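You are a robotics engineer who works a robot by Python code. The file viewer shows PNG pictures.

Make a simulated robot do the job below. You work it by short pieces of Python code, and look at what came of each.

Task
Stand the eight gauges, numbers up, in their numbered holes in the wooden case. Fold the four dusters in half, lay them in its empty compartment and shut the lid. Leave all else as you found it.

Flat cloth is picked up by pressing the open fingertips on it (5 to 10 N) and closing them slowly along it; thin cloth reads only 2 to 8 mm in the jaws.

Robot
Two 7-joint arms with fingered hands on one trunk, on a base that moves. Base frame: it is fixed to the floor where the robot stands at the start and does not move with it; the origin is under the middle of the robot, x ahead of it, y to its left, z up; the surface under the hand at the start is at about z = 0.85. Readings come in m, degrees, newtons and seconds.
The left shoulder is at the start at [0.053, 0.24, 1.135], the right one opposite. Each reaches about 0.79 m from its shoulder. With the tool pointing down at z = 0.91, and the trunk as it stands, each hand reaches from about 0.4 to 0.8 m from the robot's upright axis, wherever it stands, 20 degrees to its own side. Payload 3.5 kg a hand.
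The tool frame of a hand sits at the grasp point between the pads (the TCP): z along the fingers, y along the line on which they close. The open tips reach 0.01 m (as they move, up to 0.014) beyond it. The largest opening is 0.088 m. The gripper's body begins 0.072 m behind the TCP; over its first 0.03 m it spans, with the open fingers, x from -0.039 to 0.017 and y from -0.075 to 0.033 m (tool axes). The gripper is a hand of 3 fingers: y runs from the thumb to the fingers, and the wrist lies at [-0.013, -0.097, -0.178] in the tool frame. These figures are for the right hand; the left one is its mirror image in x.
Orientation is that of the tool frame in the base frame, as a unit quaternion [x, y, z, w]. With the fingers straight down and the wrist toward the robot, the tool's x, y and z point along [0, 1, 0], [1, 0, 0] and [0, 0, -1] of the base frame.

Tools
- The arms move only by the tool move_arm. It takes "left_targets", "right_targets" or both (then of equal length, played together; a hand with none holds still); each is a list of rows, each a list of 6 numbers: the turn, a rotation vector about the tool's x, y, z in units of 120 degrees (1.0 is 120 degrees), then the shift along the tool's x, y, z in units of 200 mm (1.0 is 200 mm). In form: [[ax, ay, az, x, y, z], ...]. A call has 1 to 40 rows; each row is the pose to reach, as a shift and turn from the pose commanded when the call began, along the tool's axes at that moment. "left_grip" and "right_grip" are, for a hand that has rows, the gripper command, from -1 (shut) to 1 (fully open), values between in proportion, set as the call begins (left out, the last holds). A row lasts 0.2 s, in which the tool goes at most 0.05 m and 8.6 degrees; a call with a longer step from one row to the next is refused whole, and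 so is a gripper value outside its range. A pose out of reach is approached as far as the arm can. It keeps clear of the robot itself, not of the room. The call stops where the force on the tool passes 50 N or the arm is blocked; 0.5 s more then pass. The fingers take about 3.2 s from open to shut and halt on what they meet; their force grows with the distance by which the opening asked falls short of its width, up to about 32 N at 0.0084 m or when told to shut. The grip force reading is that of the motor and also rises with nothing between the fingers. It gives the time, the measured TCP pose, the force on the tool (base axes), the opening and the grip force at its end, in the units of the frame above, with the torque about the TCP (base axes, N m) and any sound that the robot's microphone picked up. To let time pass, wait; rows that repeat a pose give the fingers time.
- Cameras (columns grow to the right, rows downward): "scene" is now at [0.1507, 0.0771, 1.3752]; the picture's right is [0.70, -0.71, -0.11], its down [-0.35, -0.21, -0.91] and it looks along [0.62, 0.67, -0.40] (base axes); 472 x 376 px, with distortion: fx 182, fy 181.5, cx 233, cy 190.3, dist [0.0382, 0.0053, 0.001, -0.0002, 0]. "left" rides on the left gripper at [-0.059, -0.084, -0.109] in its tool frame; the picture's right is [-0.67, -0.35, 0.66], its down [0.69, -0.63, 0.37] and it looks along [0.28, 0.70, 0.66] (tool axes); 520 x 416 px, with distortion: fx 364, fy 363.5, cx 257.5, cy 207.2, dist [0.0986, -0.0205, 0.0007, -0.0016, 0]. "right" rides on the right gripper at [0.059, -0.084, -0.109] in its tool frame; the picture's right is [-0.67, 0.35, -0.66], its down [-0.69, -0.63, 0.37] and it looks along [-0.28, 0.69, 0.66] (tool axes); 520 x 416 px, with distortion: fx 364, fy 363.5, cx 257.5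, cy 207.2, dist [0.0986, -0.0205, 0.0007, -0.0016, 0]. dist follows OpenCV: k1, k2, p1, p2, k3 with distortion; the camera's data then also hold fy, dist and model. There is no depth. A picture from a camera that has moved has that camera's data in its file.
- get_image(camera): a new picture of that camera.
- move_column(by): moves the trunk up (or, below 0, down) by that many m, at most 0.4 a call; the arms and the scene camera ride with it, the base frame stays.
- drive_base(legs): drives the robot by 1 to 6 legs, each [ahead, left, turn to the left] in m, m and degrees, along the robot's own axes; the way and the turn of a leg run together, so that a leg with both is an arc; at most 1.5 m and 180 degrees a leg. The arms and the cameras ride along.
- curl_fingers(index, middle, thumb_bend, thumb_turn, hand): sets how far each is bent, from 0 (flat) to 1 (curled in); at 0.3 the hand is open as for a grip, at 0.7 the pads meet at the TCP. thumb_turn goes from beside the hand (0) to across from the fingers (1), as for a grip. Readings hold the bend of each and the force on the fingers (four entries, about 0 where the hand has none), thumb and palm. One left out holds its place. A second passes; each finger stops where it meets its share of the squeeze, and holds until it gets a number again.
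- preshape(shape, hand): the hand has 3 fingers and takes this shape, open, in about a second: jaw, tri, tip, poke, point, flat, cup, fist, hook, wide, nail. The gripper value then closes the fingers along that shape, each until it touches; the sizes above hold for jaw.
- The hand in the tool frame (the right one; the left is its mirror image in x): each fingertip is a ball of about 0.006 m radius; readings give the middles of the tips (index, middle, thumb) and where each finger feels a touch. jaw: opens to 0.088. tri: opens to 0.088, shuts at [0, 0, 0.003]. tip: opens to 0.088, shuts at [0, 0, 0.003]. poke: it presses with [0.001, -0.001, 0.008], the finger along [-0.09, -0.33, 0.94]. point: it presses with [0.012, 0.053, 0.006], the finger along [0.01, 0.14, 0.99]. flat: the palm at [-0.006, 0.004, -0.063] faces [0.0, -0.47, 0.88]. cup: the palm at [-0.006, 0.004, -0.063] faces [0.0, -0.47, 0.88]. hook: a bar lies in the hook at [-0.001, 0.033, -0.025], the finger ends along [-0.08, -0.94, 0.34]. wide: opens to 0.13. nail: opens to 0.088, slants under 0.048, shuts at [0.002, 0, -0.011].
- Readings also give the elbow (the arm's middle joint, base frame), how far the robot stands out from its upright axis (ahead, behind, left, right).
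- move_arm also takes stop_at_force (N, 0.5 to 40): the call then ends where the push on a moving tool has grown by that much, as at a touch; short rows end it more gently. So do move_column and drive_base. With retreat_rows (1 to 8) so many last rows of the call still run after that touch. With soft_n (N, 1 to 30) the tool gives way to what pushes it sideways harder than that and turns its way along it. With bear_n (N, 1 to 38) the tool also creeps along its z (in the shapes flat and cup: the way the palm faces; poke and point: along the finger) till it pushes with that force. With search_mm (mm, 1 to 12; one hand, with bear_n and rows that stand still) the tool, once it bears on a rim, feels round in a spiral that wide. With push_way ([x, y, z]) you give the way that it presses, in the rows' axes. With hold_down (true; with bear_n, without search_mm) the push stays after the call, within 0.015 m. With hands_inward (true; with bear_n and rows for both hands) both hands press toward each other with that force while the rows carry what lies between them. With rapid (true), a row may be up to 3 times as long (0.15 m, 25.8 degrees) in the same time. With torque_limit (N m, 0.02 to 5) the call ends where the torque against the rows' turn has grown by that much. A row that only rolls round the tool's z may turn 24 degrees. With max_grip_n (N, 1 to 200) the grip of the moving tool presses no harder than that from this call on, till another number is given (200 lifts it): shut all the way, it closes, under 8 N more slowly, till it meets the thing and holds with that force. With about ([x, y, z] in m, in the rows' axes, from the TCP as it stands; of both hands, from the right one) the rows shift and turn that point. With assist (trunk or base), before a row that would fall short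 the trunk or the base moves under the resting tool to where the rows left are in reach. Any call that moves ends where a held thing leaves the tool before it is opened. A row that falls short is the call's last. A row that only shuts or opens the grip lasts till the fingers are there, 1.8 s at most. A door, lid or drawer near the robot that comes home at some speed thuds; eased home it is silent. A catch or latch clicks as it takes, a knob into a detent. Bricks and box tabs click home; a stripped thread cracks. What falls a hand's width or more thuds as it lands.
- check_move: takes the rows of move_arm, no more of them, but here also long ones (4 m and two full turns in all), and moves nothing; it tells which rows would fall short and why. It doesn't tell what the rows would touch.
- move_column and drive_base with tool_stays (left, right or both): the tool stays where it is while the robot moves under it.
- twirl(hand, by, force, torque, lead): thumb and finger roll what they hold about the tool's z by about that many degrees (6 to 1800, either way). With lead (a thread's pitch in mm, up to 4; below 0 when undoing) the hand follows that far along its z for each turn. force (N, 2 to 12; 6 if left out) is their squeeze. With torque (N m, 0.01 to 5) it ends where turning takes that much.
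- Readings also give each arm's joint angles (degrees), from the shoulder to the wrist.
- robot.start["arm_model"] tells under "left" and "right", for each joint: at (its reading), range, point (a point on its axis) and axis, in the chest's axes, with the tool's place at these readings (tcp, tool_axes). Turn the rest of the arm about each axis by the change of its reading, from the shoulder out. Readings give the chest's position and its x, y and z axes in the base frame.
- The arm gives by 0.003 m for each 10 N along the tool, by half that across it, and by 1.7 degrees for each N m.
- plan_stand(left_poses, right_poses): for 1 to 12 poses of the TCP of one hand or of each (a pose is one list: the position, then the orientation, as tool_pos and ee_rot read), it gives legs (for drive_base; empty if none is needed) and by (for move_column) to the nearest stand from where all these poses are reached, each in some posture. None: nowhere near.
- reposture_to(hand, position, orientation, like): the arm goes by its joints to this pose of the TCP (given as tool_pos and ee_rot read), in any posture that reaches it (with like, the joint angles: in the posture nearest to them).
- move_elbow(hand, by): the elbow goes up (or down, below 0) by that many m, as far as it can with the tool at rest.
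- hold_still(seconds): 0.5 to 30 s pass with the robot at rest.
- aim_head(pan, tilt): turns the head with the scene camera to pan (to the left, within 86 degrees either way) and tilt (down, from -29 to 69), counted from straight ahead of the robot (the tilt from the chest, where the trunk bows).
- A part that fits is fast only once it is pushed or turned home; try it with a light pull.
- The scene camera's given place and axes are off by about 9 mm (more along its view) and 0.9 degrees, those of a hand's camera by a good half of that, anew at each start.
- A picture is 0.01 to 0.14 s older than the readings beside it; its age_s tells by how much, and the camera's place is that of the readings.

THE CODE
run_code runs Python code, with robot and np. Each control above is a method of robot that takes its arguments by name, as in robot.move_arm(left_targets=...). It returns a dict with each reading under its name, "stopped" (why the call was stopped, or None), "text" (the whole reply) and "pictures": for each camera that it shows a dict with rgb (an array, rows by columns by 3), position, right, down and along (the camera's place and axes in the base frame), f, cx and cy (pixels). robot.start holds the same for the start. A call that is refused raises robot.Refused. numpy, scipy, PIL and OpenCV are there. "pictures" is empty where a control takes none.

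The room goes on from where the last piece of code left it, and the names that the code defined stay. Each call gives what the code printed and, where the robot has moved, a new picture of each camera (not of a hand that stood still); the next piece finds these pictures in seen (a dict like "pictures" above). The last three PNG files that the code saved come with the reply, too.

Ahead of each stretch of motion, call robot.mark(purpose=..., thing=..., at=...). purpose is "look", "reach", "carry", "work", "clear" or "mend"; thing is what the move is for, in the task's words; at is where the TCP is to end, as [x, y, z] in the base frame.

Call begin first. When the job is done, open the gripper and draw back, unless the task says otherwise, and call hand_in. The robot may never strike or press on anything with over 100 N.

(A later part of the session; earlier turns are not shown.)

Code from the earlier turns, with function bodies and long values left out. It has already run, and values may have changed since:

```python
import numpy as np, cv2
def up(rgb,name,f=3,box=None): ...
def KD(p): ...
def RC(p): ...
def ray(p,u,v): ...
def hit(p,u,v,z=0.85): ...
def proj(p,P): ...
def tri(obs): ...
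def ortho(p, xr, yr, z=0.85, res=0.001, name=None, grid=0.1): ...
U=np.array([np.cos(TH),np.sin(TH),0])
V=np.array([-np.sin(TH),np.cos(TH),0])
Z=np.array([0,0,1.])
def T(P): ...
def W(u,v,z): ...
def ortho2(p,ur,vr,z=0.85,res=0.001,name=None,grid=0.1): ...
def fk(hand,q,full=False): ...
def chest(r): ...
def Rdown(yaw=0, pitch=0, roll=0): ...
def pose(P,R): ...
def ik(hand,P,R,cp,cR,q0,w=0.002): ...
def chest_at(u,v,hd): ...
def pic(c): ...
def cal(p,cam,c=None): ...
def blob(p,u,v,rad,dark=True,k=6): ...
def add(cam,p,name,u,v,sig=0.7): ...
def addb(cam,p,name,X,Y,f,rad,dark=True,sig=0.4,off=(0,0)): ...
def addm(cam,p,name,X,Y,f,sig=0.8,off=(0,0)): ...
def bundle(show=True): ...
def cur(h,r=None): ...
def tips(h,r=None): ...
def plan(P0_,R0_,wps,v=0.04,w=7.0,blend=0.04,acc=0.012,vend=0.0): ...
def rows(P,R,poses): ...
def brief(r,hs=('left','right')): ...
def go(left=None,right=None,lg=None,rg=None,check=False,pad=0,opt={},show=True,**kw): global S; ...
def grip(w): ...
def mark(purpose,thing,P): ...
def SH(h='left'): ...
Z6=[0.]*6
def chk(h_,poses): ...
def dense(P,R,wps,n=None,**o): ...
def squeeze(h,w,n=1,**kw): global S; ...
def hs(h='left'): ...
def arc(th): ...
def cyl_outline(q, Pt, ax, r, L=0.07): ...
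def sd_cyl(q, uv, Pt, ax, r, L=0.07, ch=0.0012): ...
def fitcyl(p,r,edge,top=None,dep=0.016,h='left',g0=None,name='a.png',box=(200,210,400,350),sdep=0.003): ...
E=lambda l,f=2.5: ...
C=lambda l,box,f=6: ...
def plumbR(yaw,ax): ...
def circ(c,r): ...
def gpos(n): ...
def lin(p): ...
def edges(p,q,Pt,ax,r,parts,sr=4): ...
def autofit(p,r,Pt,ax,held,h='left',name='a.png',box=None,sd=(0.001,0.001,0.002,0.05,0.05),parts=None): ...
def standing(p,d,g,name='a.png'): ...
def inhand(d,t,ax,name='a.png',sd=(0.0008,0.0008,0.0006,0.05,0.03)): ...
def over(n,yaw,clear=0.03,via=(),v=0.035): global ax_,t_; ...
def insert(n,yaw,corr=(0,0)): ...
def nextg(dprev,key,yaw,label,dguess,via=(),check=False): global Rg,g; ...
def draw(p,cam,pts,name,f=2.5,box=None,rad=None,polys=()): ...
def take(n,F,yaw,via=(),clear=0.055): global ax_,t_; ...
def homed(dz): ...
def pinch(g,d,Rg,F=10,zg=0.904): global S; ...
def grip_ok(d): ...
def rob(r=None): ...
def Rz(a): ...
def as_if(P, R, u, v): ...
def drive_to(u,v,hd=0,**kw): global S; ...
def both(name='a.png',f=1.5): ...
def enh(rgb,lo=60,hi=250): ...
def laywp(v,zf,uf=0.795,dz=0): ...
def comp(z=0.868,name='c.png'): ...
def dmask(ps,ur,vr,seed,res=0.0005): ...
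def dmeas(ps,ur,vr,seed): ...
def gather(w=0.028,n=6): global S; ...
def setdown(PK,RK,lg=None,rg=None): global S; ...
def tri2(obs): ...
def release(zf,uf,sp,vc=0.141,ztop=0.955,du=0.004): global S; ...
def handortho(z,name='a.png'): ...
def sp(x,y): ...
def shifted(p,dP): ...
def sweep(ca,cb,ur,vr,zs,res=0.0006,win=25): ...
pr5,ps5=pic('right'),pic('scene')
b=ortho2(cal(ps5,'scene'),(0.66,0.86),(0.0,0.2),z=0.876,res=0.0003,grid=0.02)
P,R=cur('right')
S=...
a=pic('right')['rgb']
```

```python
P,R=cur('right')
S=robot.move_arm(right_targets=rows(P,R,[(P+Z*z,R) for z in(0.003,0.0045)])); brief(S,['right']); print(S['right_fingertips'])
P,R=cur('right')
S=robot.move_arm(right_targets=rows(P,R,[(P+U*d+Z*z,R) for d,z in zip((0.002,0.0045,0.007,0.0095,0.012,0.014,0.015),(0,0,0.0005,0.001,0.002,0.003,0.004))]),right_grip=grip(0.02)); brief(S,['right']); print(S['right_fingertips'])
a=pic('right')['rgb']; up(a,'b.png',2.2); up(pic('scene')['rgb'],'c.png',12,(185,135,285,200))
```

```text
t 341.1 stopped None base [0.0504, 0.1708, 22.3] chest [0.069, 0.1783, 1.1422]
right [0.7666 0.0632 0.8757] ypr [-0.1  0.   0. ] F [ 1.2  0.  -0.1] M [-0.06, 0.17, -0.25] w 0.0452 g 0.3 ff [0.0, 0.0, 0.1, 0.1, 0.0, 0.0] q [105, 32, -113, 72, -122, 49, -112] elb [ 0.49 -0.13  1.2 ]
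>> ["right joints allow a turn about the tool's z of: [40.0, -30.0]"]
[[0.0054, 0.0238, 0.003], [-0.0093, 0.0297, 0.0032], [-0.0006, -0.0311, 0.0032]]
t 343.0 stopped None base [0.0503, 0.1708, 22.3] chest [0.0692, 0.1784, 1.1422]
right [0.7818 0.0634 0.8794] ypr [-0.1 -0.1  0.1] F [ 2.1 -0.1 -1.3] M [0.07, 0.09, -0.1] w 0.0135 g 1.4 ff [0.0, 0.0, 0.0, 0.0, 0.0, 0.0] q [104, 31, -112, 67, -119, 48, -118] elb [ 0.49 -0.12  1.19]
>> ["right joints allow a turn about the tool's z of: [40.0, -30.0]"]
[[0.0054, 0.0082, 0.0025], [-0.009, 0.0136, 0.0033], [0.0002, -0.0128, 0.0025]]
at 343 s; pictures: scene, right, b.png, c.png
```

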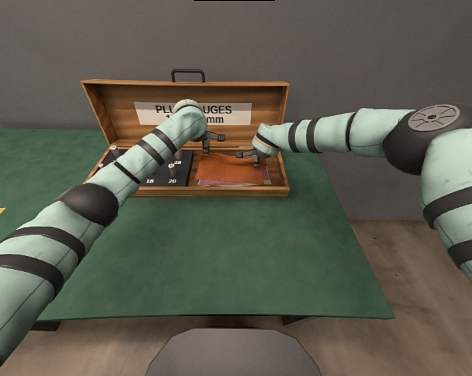

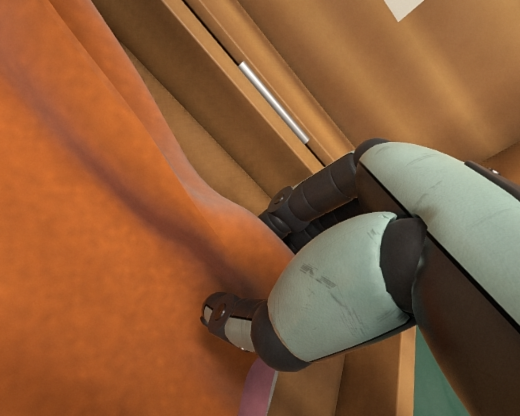

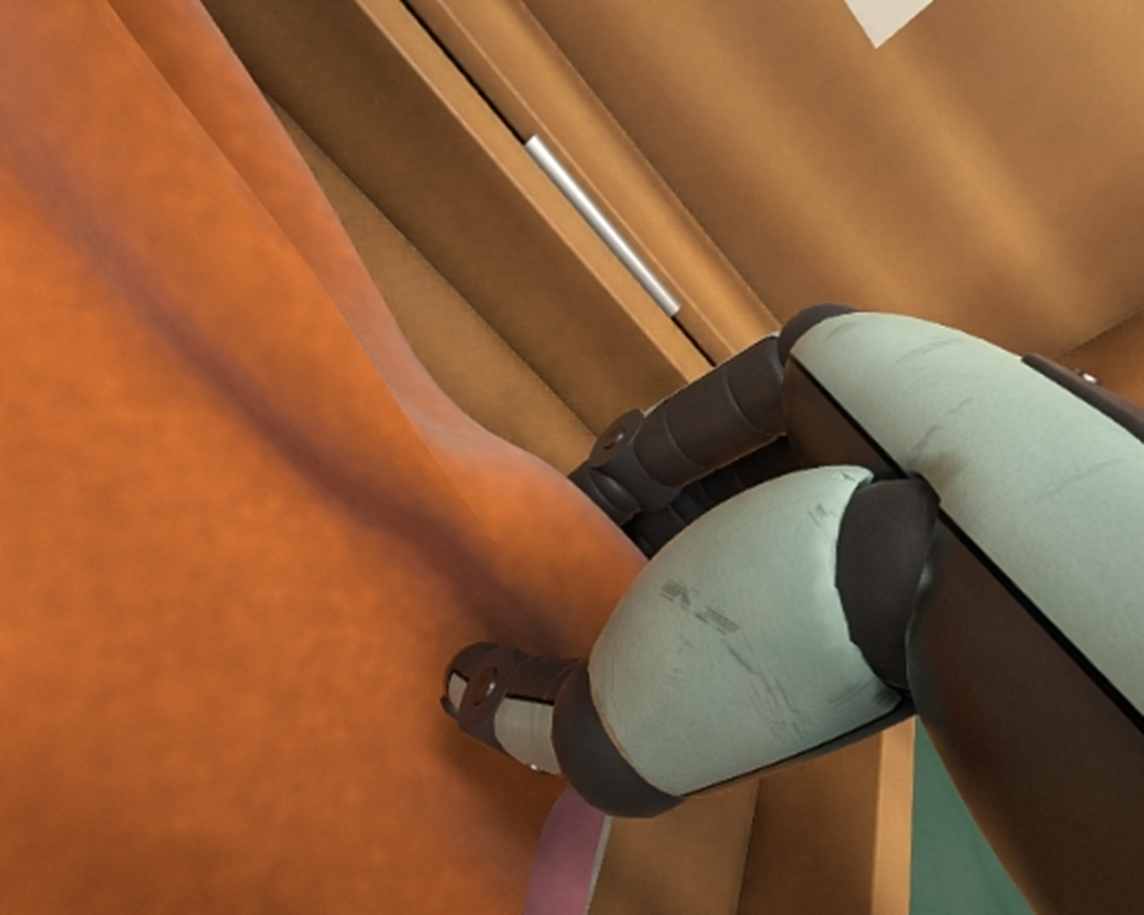

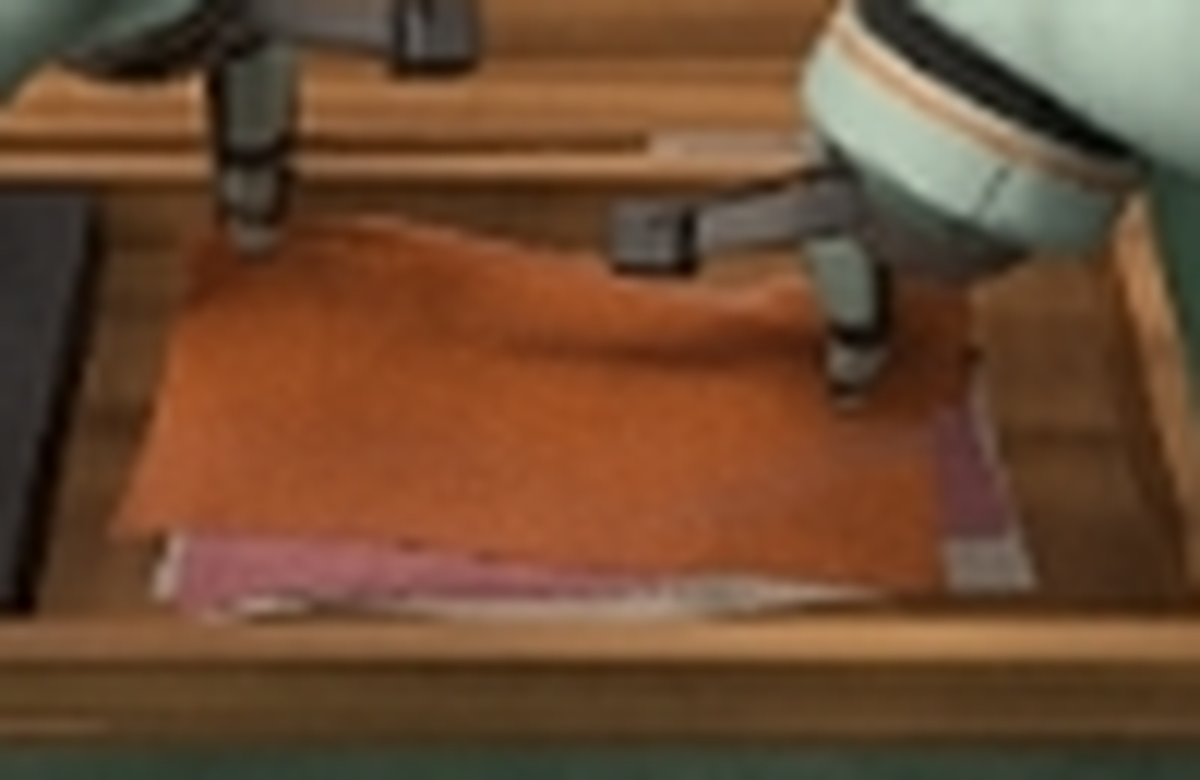

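```python
pr6,ps6=pic('right'),pic('scene'); cr6,cs6=cal(pr6,'right'),cal(ps6,'scene')
def hitv(p,x,y,v):
    d=ray(p,x,y); o=np.array(p['position']); return o+d*(v-o@V)/(d@V)
def hitu(p,x,y,u):
    d=ray(p,x,y); o=np.array(p['position']); return o+d*(u-o@U)/(d@U)
print('cam',T(np.array(cr6['position'])),T(np.array(cs6['position'])))
for px in((640,555),(575,482),(520,450),(460,410),(400,340),(330,210)):
    print(px,[np.round(T(hitu(cr6,px[0]/2.2,px[1]/2.2,u)),3).tolist() for u in(0.78,0.79,0.80)])
for px in((970,285),(800,283),(740,300),(650,285),(550,255),(380,215)):
    print(px,[np.round(T(hitu(cs6,*sp(*px),u)),3).tolist() for u in(0.78,0.79,0.80)])
```

```text
cam [0.70190407 0.12094495 0.99251821] [0.2783819  0.13933695 1.33998711]
(640, 555) [[0.78, 0.069, 0.915], [0.79, 0.062, 0.905], [0.8, 0.056, 0.895]]
(575, 482) [[0.78, 0.085, 0.916], [0.79, 0.08, 0.906], [0.8, 0.075, 0.897]]
(520, 450) [[0.78, 0.093, 0.913], [0.79, 0.09, 0.902], [0.8, 0.086, 0.892]]
(460, 410) [[0.78, 0.103, 0.91], [0.79, 0.101, 0.899], [0.8, 0.098, 0.889]]
(400, 340) [[0.78, 0.116, 0.911], [0.79, 0.115, 0.901], [0.8, 0.114, 0.89]]
(330, 210) [[0.78, 0.132, 0.919], [0.79, 0.134, 0.909], [0.8, 0.135, 0.9]]
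(970, 285) [[0.78, 0.029, 0.911], [0.79, 0.027, 0.903], [0.8, 0.025, 0.894]]
(800, 283) [[0.78, 0.08, 0.911], [0.79, 0.079, 0.903], [0.8, 0.077, 0.894]]
(740, 300) [[0.78, 0.097, 0.905], [0.79, 0.096, 0.896], [0.8, 0.096, 0.887]]
(650, 285) [[0.78, 0.124, 0.91], [0.79, 0.124, 0.902], [0.8, 0.124, 0.893]]
(550, 255) [[0.78, 0.154, 0.921], [0.79, 0.154, 0.913], [0.8, 0.155, 0.905]]
(380, 215) [[0.78, 0.203, 0.936], [0.79, 0.204, 0.928], [0.8, 0.205, 0.92]]
at 343 s; pictures: none, as the robot has not moved
```

```python
go(right=[(W(0.785,0.062,0.897),Rdown(0),0.006)],opt=dict(v=0.006,acc=0.003),show=False)
a=pic('right')['rgb']
S=robot.move_arm(right_targets=[Z6]*5,right_grip=-1,max_grip_n=10); brief(S,['right']); print(S['right_fingertips'])
b=pic('right')['rgb']; up(np.hstack([a,b]),'b.png',1.4); up(pic('scene')['rgb'],'c.png',12,(185,135,285,200))
```

```text
t 345.8 stopped None base [0.0503, 0.1708, 22.3] chest [0.0692, 0.1783, 1.1422]
right [0.7855 0.0623 0.8965] ypr [0.3 0.  0. ] F [-0.2 -1.4  0.4] M [0.06, 0.04, -0.3] w 0.006 g 10.1 ff [0.1, 0.0, 0.0, 0.1, 0.0, 0.1] q [106, 32, -112, 67, -116, 49, -121] elb [ 0.49 -0.12  1.2 ]
>> ["right joints allow a turn about the tool's z of: [50.0, -30.0]"]
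[[0.0043, 0.0057, 0.0028], [-0.0091, 0.007, 0.0021], [-0.0001, -0.0077, 0.0024]]
at 346 s; pictures: scene, right, b.png, c.png
```

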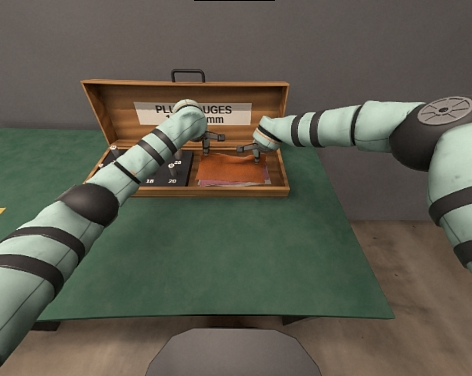

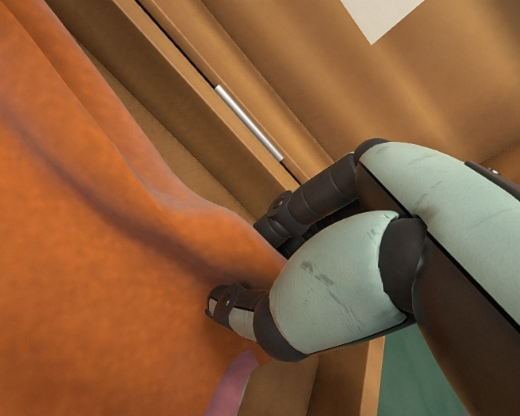

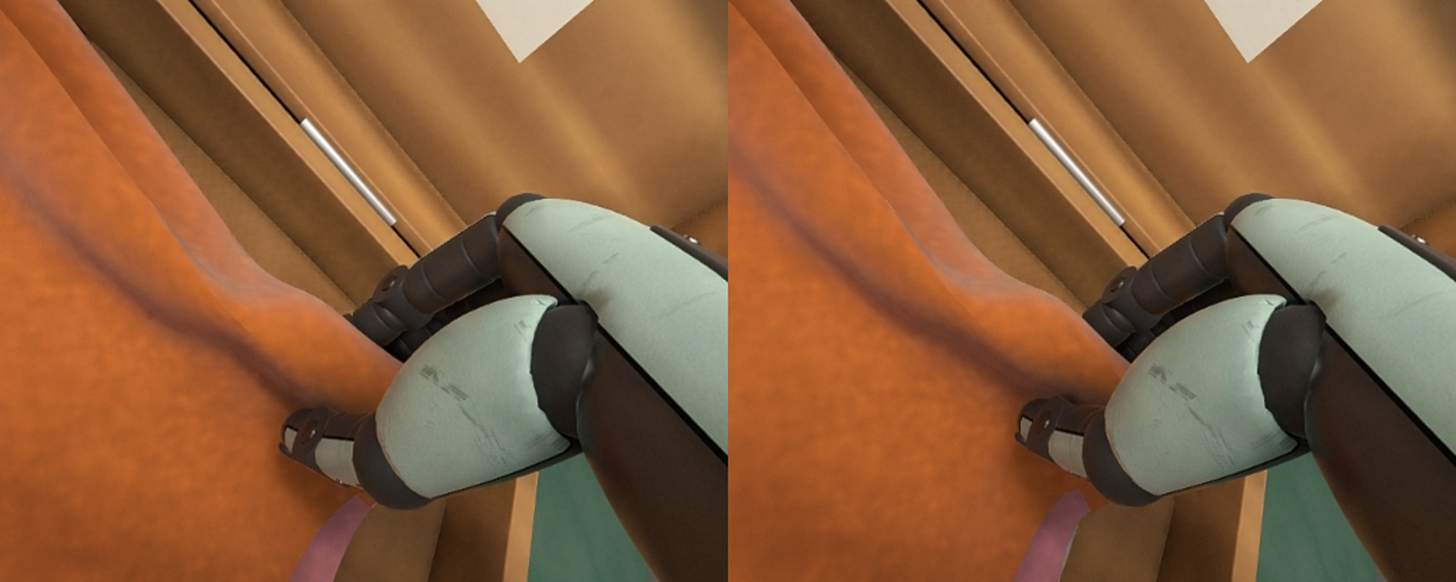

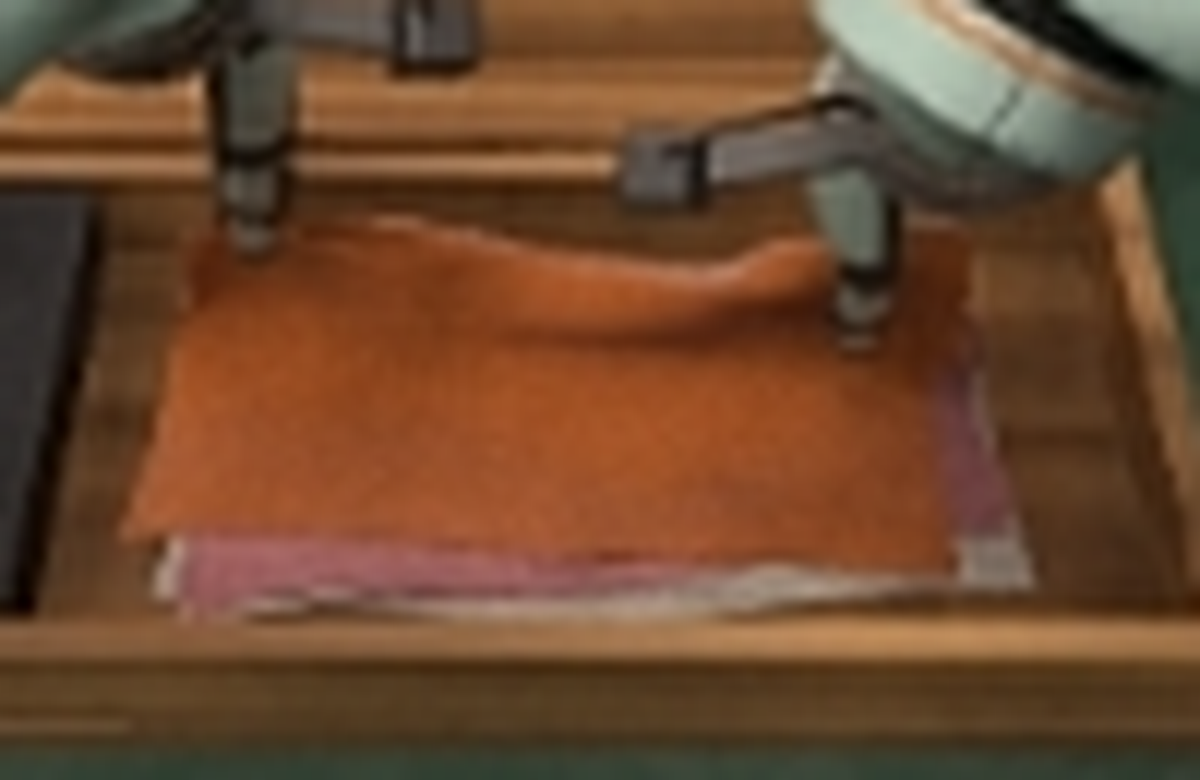

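```python
go(right=[(W(0.783,0.062,0.918),Rdown(0),0.006)],opt=dict(v=0.006,acc=0.003)); print(S['right_fingertips'])
up(pic('right')['rgb'],'b.png',2.2); up(pic('scene')['rgb'],'c.png',12,(185,135,285,200))
```

```text
t 347.3 stopped None base [0.0503, 0.1708, 22.3] chest [0.0691, 0.1784, 1.1422]
right [0.7826 0.0618 0.9181] ypr [-0.1  0.   0. ] F [-0.   0.2  0.3] M [-0.02, -0.04, -0.32] w 0.006 g 10.3 ff [0.0, 0.1, 0.0, 0.0, 0.0, 0.1] q [108, 34, -112, 69, -115, 51, -122] elb [ 0.48 -0.13  1.21]
>> ["right joints allow a turn about the tool's z of: [60.0, -30.0]"]
[[0.0043, 0.0057, 0.0028], [-0.0091, 0.007, 0.0021], [-0.0001, -0.0077, 0.0024]]
at 347 s; pictures: scene, right, b.png, c.png
```

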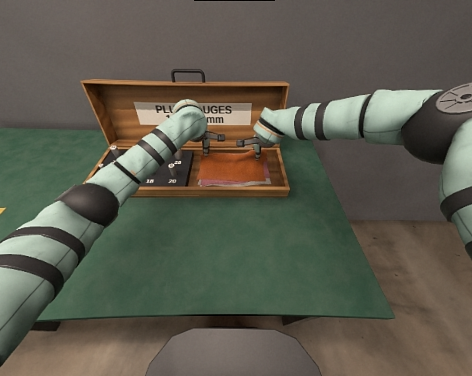

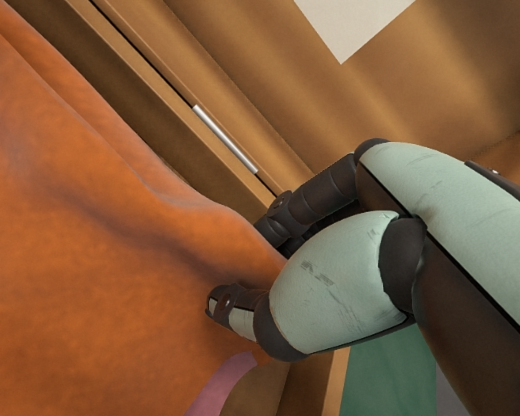

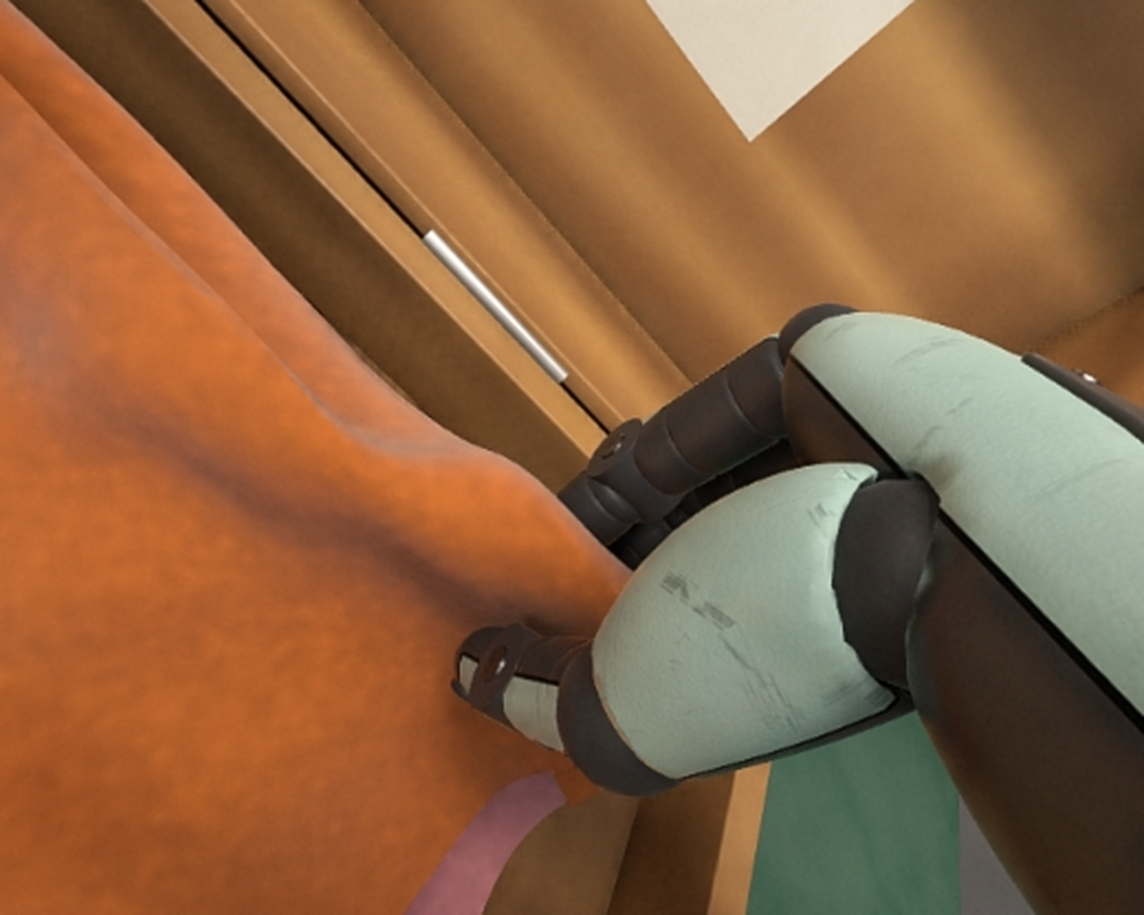

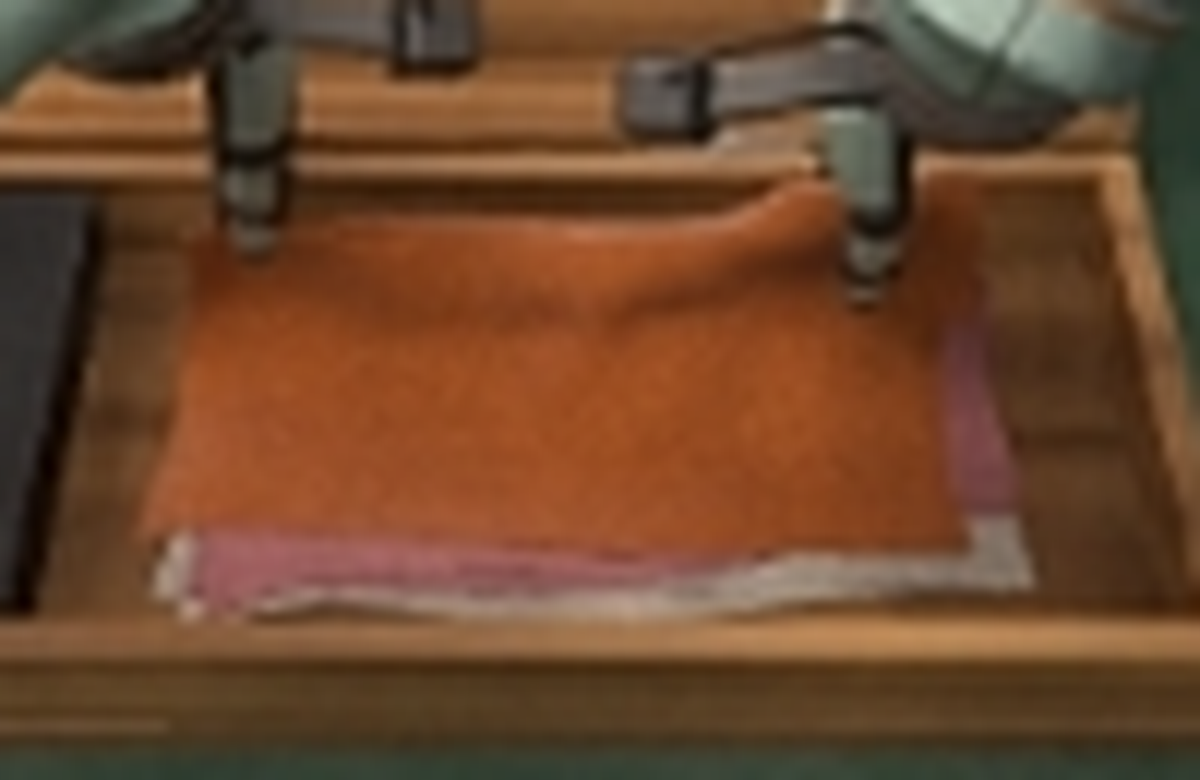

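```python
mark('mend','pink duster',W(0.768,0.063,0.876))
go(right=[(W(0.777,0.0625,0.879),Rdown(0),0.007)],opt=dict(v=0.007,acc=0.003),show=False)
S=robot.move_arm(right_targets=[Z6]*4,bear_n=6); brief(S,['right'])
a=pic('scene')['rgb'][135:200,185:285]
P,R=cur('right')
S=robot.move_arm(right_targets=rows(P,R,[(P-U*d,R) for d in(0,0.001,0.002,0.003,0.004,0.005,0.006,0.007,0.008,0.008,0.008)]),right_grip=grip(0.066),bear_n=5); brief(S,['right']); print(S['right_fingertips'])
up(pic('right')['rgb'],'b.png',2.2); up(np.vstack([a,pic('scene')['rgb'][135:200,185:285]]),'c.png',9)
```

```text
t 350.4 stopped None base [0.0503, 0.1708, 22.3] chest [0.0686, 0.1783, 1.1423]
right [0.7773 0.0632 0.8796] ypr [-0.1 -0.1  0.1] F [2.9 0.5 4.8] M [0.08, 0.04, -0.23] w 0.0052 g 9.7 ff [0.0, 0.0, 0.0, 0.1, 0.1, 0.1] q [105, 32, -113, 68, -120, 49, -116] elb [ 0.49 -0.12  1.19]
>> ["right joints allow a turn about the tool's z of: [40.0, -30.0]"]
t 353.7 stopped None base [0.0504, 0.1708, 22.3] chest [0.0688, 0.1783, 1.1423]
right [0.7699 0.0628 0.8748] ypr [-0.1  0.2 -0.1] F [5.5 1.1 6.8] M [-0.09, 0.26, -0.16] w 0.0663 g 0.1 ff [0.1, 0.0, 0.1, 0.0, 0.1, 0.0] q [105, 32, -113, 71, -121, 49, -114] elb [ 0.49 -0.13  1.19]
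>> ["right joints allow a turn about the tool's z of: [40.0, -30.0]"]
[[0.005, 0.0396, 0.003], [-0.0093, 0.0406, 0.0042], [-0.0006, -0.0385, 0.0031]]
at 354 s; pictures: scene, right, b.png, c.png
```

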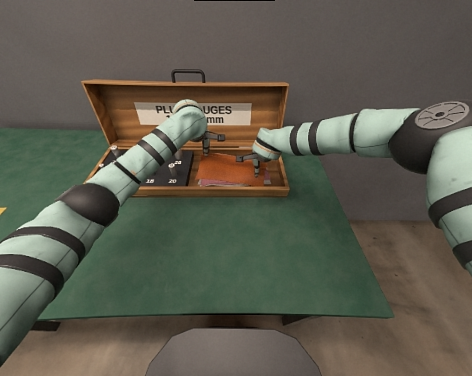

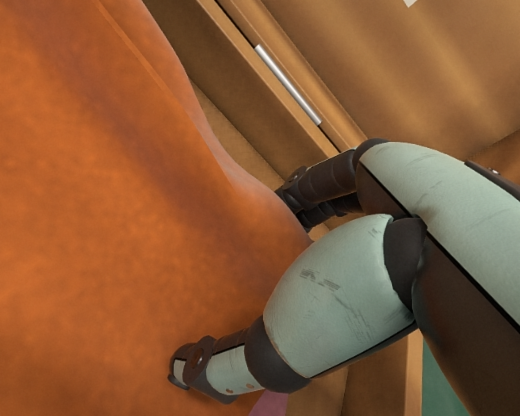

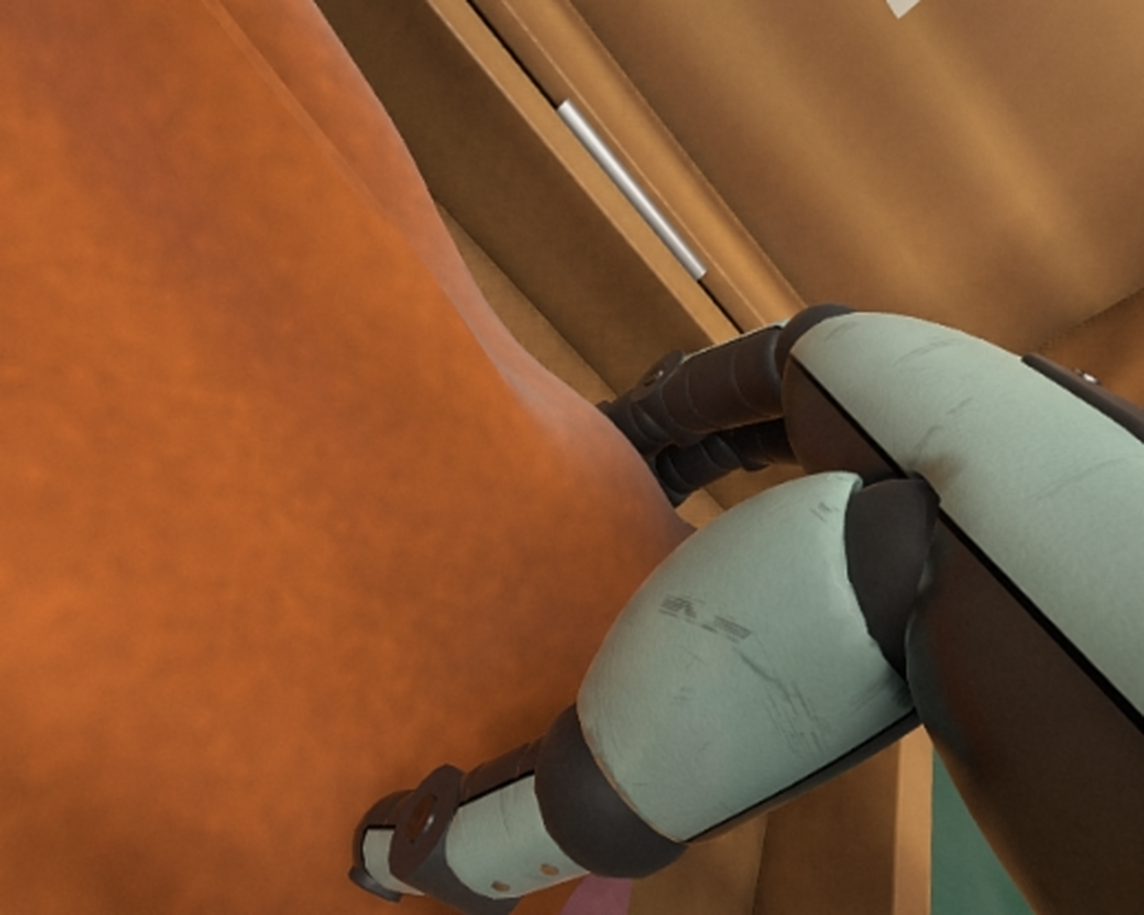

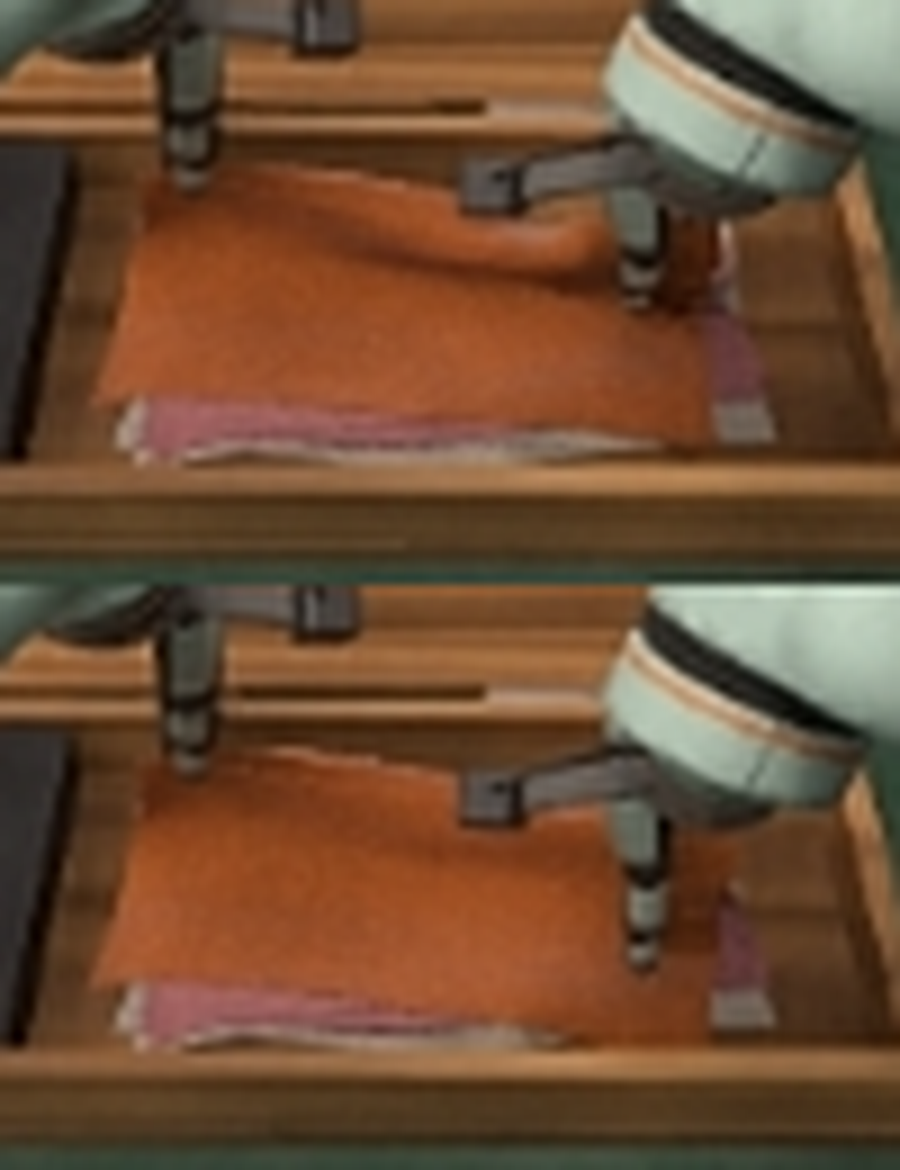

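```python
go(right=[(W(0.771,0.063,0.895),Rdown(0),0.008),(W(0.772,0.04,0.93),None,0.015)],opt=dict(v=0.015,acc=0.004,blend=0.01))
pr7,ps7=pic('right'),pic('scene')
up(pr7['rgb'],'b.png',2.2); up(ps7['rgb'],'c.png',12,(185,135,285,200))
```

```text
t 355.6 stopped stopped in row 4 (right hand): the held thing left the tool; the commanded pose is now the measured one base [0.0504, 0.1708, 22.3] chest [0.0689, 0.1781, 1.1423]
right [0.7701 0.0596 0.8949] ypr [ 0.3 -0.2  0. ] F [ 1.  -0.6 -0.5] M [0.05, 0.29, -0.29] w 0.0653 g 0.0 ff [0.0, 0.0, 0.0, 0.1, 0.0, 0.1] q [107, 34, -113, 73, -120, 50, -115] elb [ 0.48 -0.13  1.21]
>> ["right joints allow a turn about the tool's z of: [40.0, -30.0]", 'stopped in row 4 (right hand): the held thing left the tool; the commanded pose is now the measured one']
at 356 s; pictures: scene, right, b.png, c.png
```

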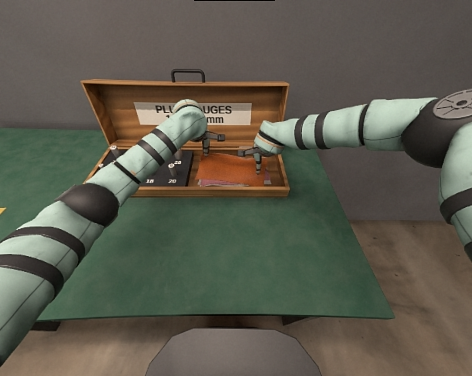

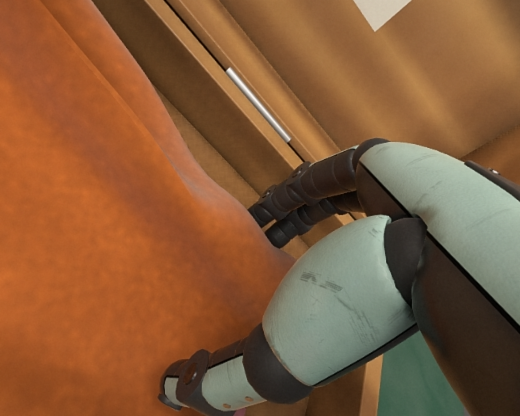

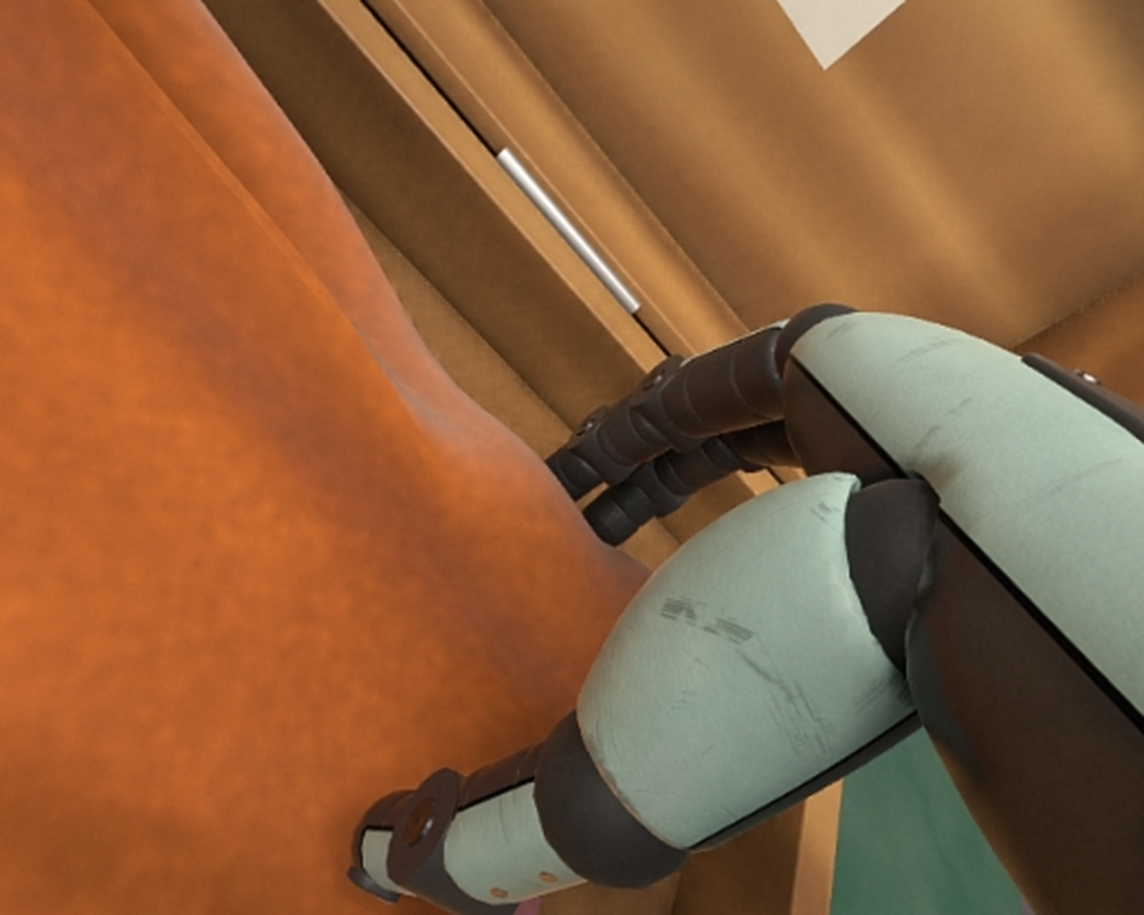

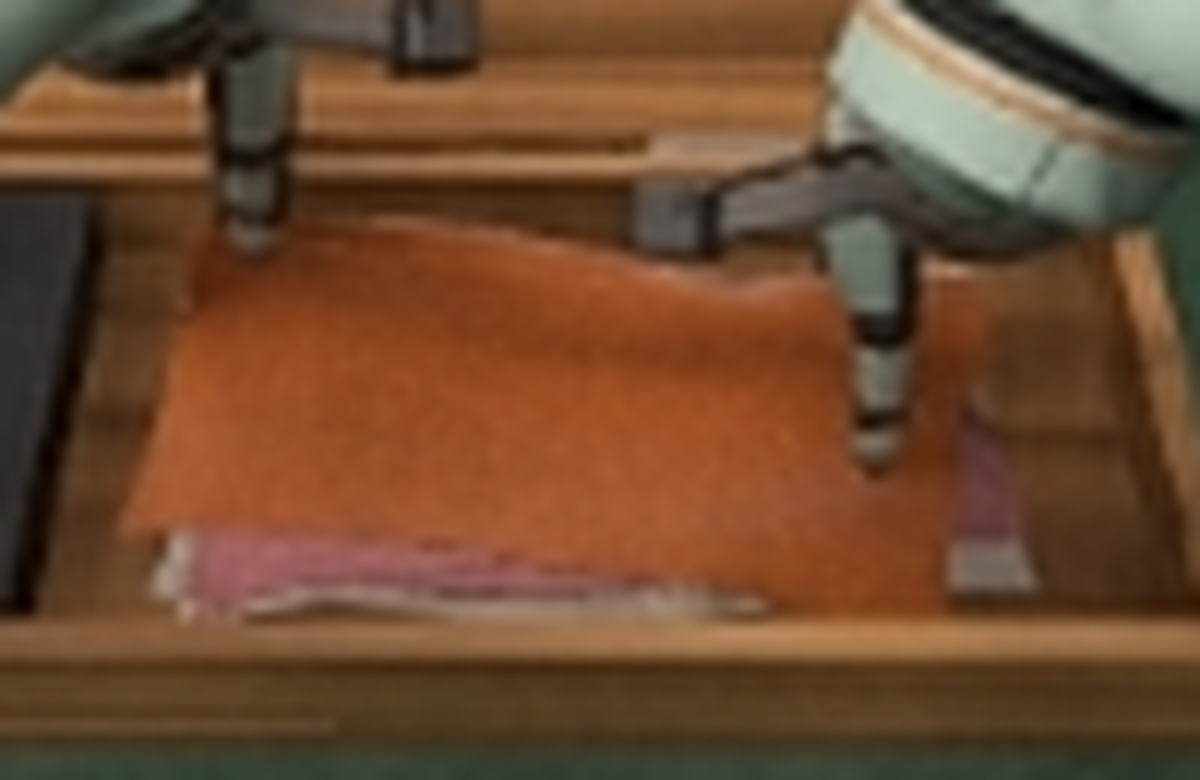

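```python
mark('mend','orange duster',W(0.785,0.222,0.99))
go(left=[(W(0.785,0.225,0.99),Rdown(0),0.012)],opt=dict(v=0.012,acc=0.004)); print(S['left_fingertips'])
both('b.png',1.4); up(pic('scene')['rgb'],'c.png',10,(175,110,295,200))
```

```text
t 357.7 stopped None base [0.0503, 0.1708, 22.3] chest [0.0692, 0.1782, 1.1422]
left [0.7852 0.2247 0.9897] ypr [-0.1 -0.1  0.1] F [ 0.5  0.2 -0.8] M [-0.06, 0.02, -0.17] w 0.0 g 9.9 ff [0.0, 0.1, 0.1, 0.0, 0.0, 0.0] q [77, 26, -35, 70, 66, -103, 74] elb [0.48 0.41 1.07]
>> ["left joints allow a turn about the tool's z of: [70.0, -60.0]"]
[[-0.0013, 0.0035, 0.0029], [0.0101, 0.0023, 0.0038], [0.0012, -0.0092, 0.0043]]
at 358 s; pictures: scene, left, b.png, c.png
```

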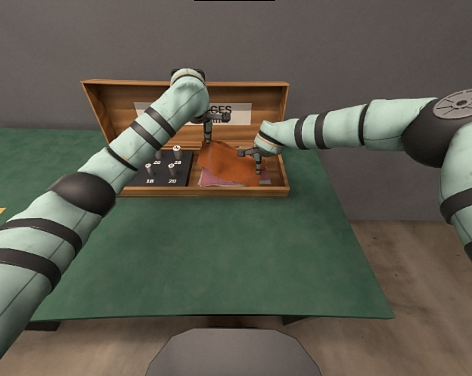

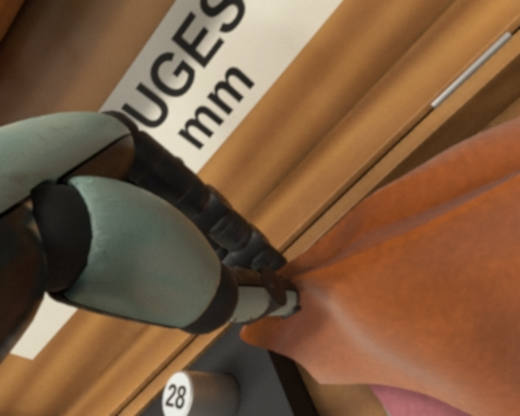

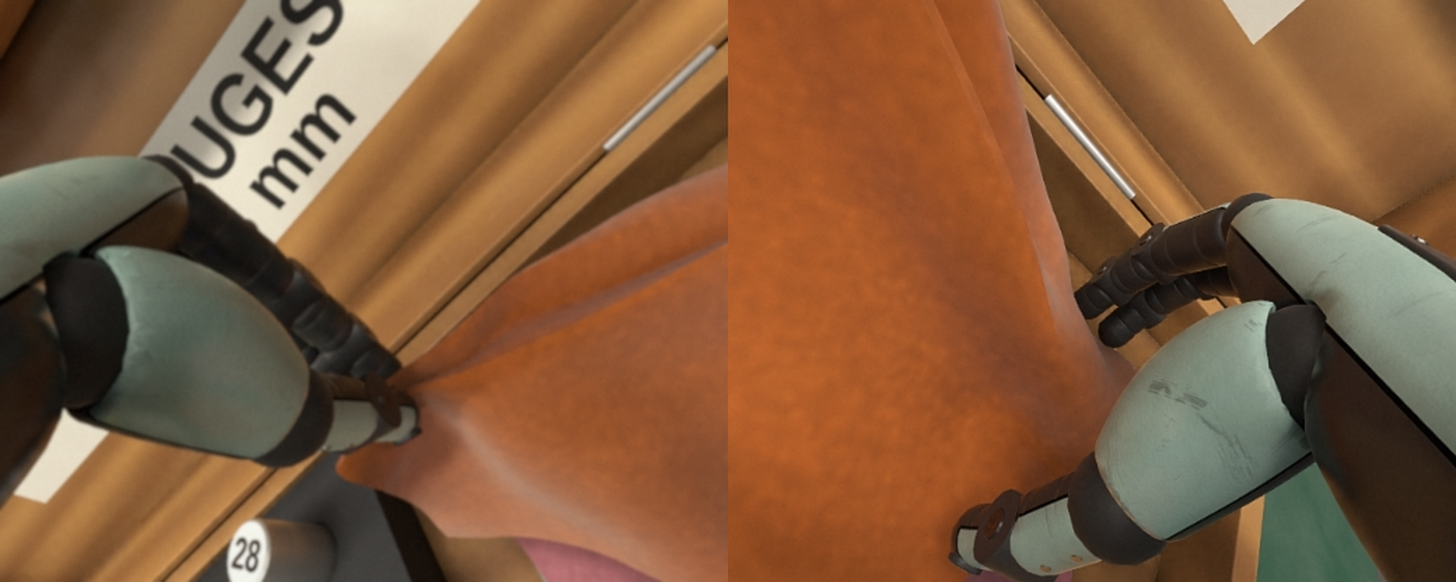

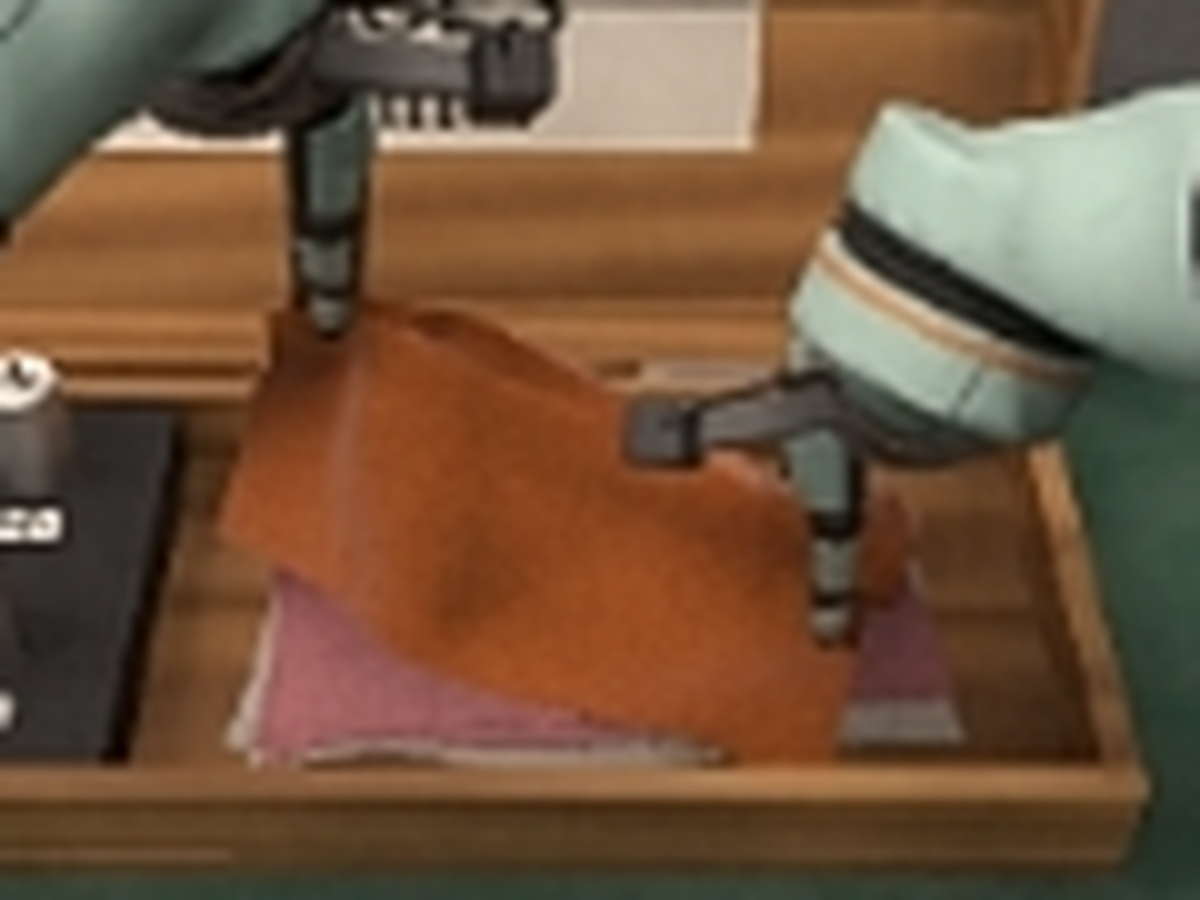

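```python
wl=[(W(0.77,0.225,1.08),Rdown(0),0.018),(W(0.72,0.24,1.14),None,0.02),(W(0.60,0.27,1.14),None,0.02)]
wr=[(W(0.772,0.055,0.93),Rdown(0),0.02),(W(0.76,0.0,0.96),None,0.02)]
go(left=wl,right=wr,opt=dict(v=0.02,acc=0.005),check=True)
```

```text
19 rows every row is in reach
left fingertips at the last pose, as now bent (base frame): [[0.456, 0.477, 1.138], [0.45, 0.487, 1.137], [0.444, 0.475, 1.137]]
right fingertips at the last pose, as now bent (base frame): [[0.737, 0.308, 0.957], [0.743, 0.294, 0.956], [0.666, 0.273, 0.958]]
at 358 s; pictures: scene
```

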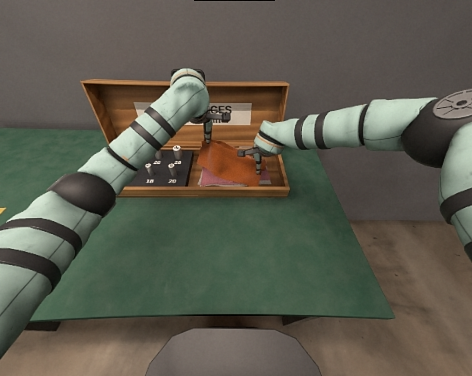

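```python
mark('mend','orange duster',W(0.58,0.32,1.14))
wl=[(W(0.77,0.22,1.08),Rdown(0),0.018),(W(0.73,0.225,1.145),None,0.02),(W(0.62,0.26,1.145),None,0.02),(W(0.58,0.32,1.14),None,0.02)]
wr=[(W(0.772,0.055,0.95),Rdown(0),0.02),(W(0.73,0.03,0.975),None,0.01)]
# the right hand rises in the first rows, ahead of the cloth
nl,fl=plan(*cur('left'),wl,v=0.02,acc=0.005); nr,fr=plan(*cur('right'),wr,v=0.02,acc=0.008)
pl_=fl(nl); pr_=fr(nr); pr_=pr_+[pr_[-1]]*(nl-nr)
S=robot.move_arm(left_targets=rows(*cur('left'),pl_),right_targets=rows(*cur('right'),pr_)); brief(S); print(S['left_fingertips'])
both('b.png',1.4); up(pic('scene')['rgb'],'c.png',6,(110,70,310,230)); comp(0.872,'a.png')
```

```text
t 362.9 stopped None base [0.0503, 0.1708, 22.3] chest [0.0682, 0.1785, 1.1418]
left [0.5795 0.3207 1.1402] ypr [ 0.4  0.1 -0.1] F [ 0.5 -0.5 -0.2] M [0.04, 0.07, 0.07] w 0.0 g 9.8 ff [0.1, 0.0, 0.0, 0.0, 0.1, 0.0] q [83, 64, -33, 121, 124, -136, 118] elb [0.41 0.57 1.18]
right [0.7299 0.0308 0.9754] ypr [-0.  0.  0.] F [ 2.4 -1.1  1.1] M [-0.06, 0.4, -0.01] w 0.0645 g 0.0 ff [0.0, 0.0, 0.0, 0.0, 0.0, 0.0] q [118, 47, -113, 90, -119, 55, -116] elb [ 0.46 -0.18  1.27]
>> ["left joints allow a turn about the tool's z of: [100.0, -90.0]", "right joints allow a turn about the tool's z of: [100.0, -30.0]"]
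[[-0.0013, 0.0035, 0.0029], [0.0101, 0.0023, 0.0038], [0.0012, -0.0092, 0.0043]]
at 365 s; pictures: scene, right, left, b.png, c.png, a.png
```

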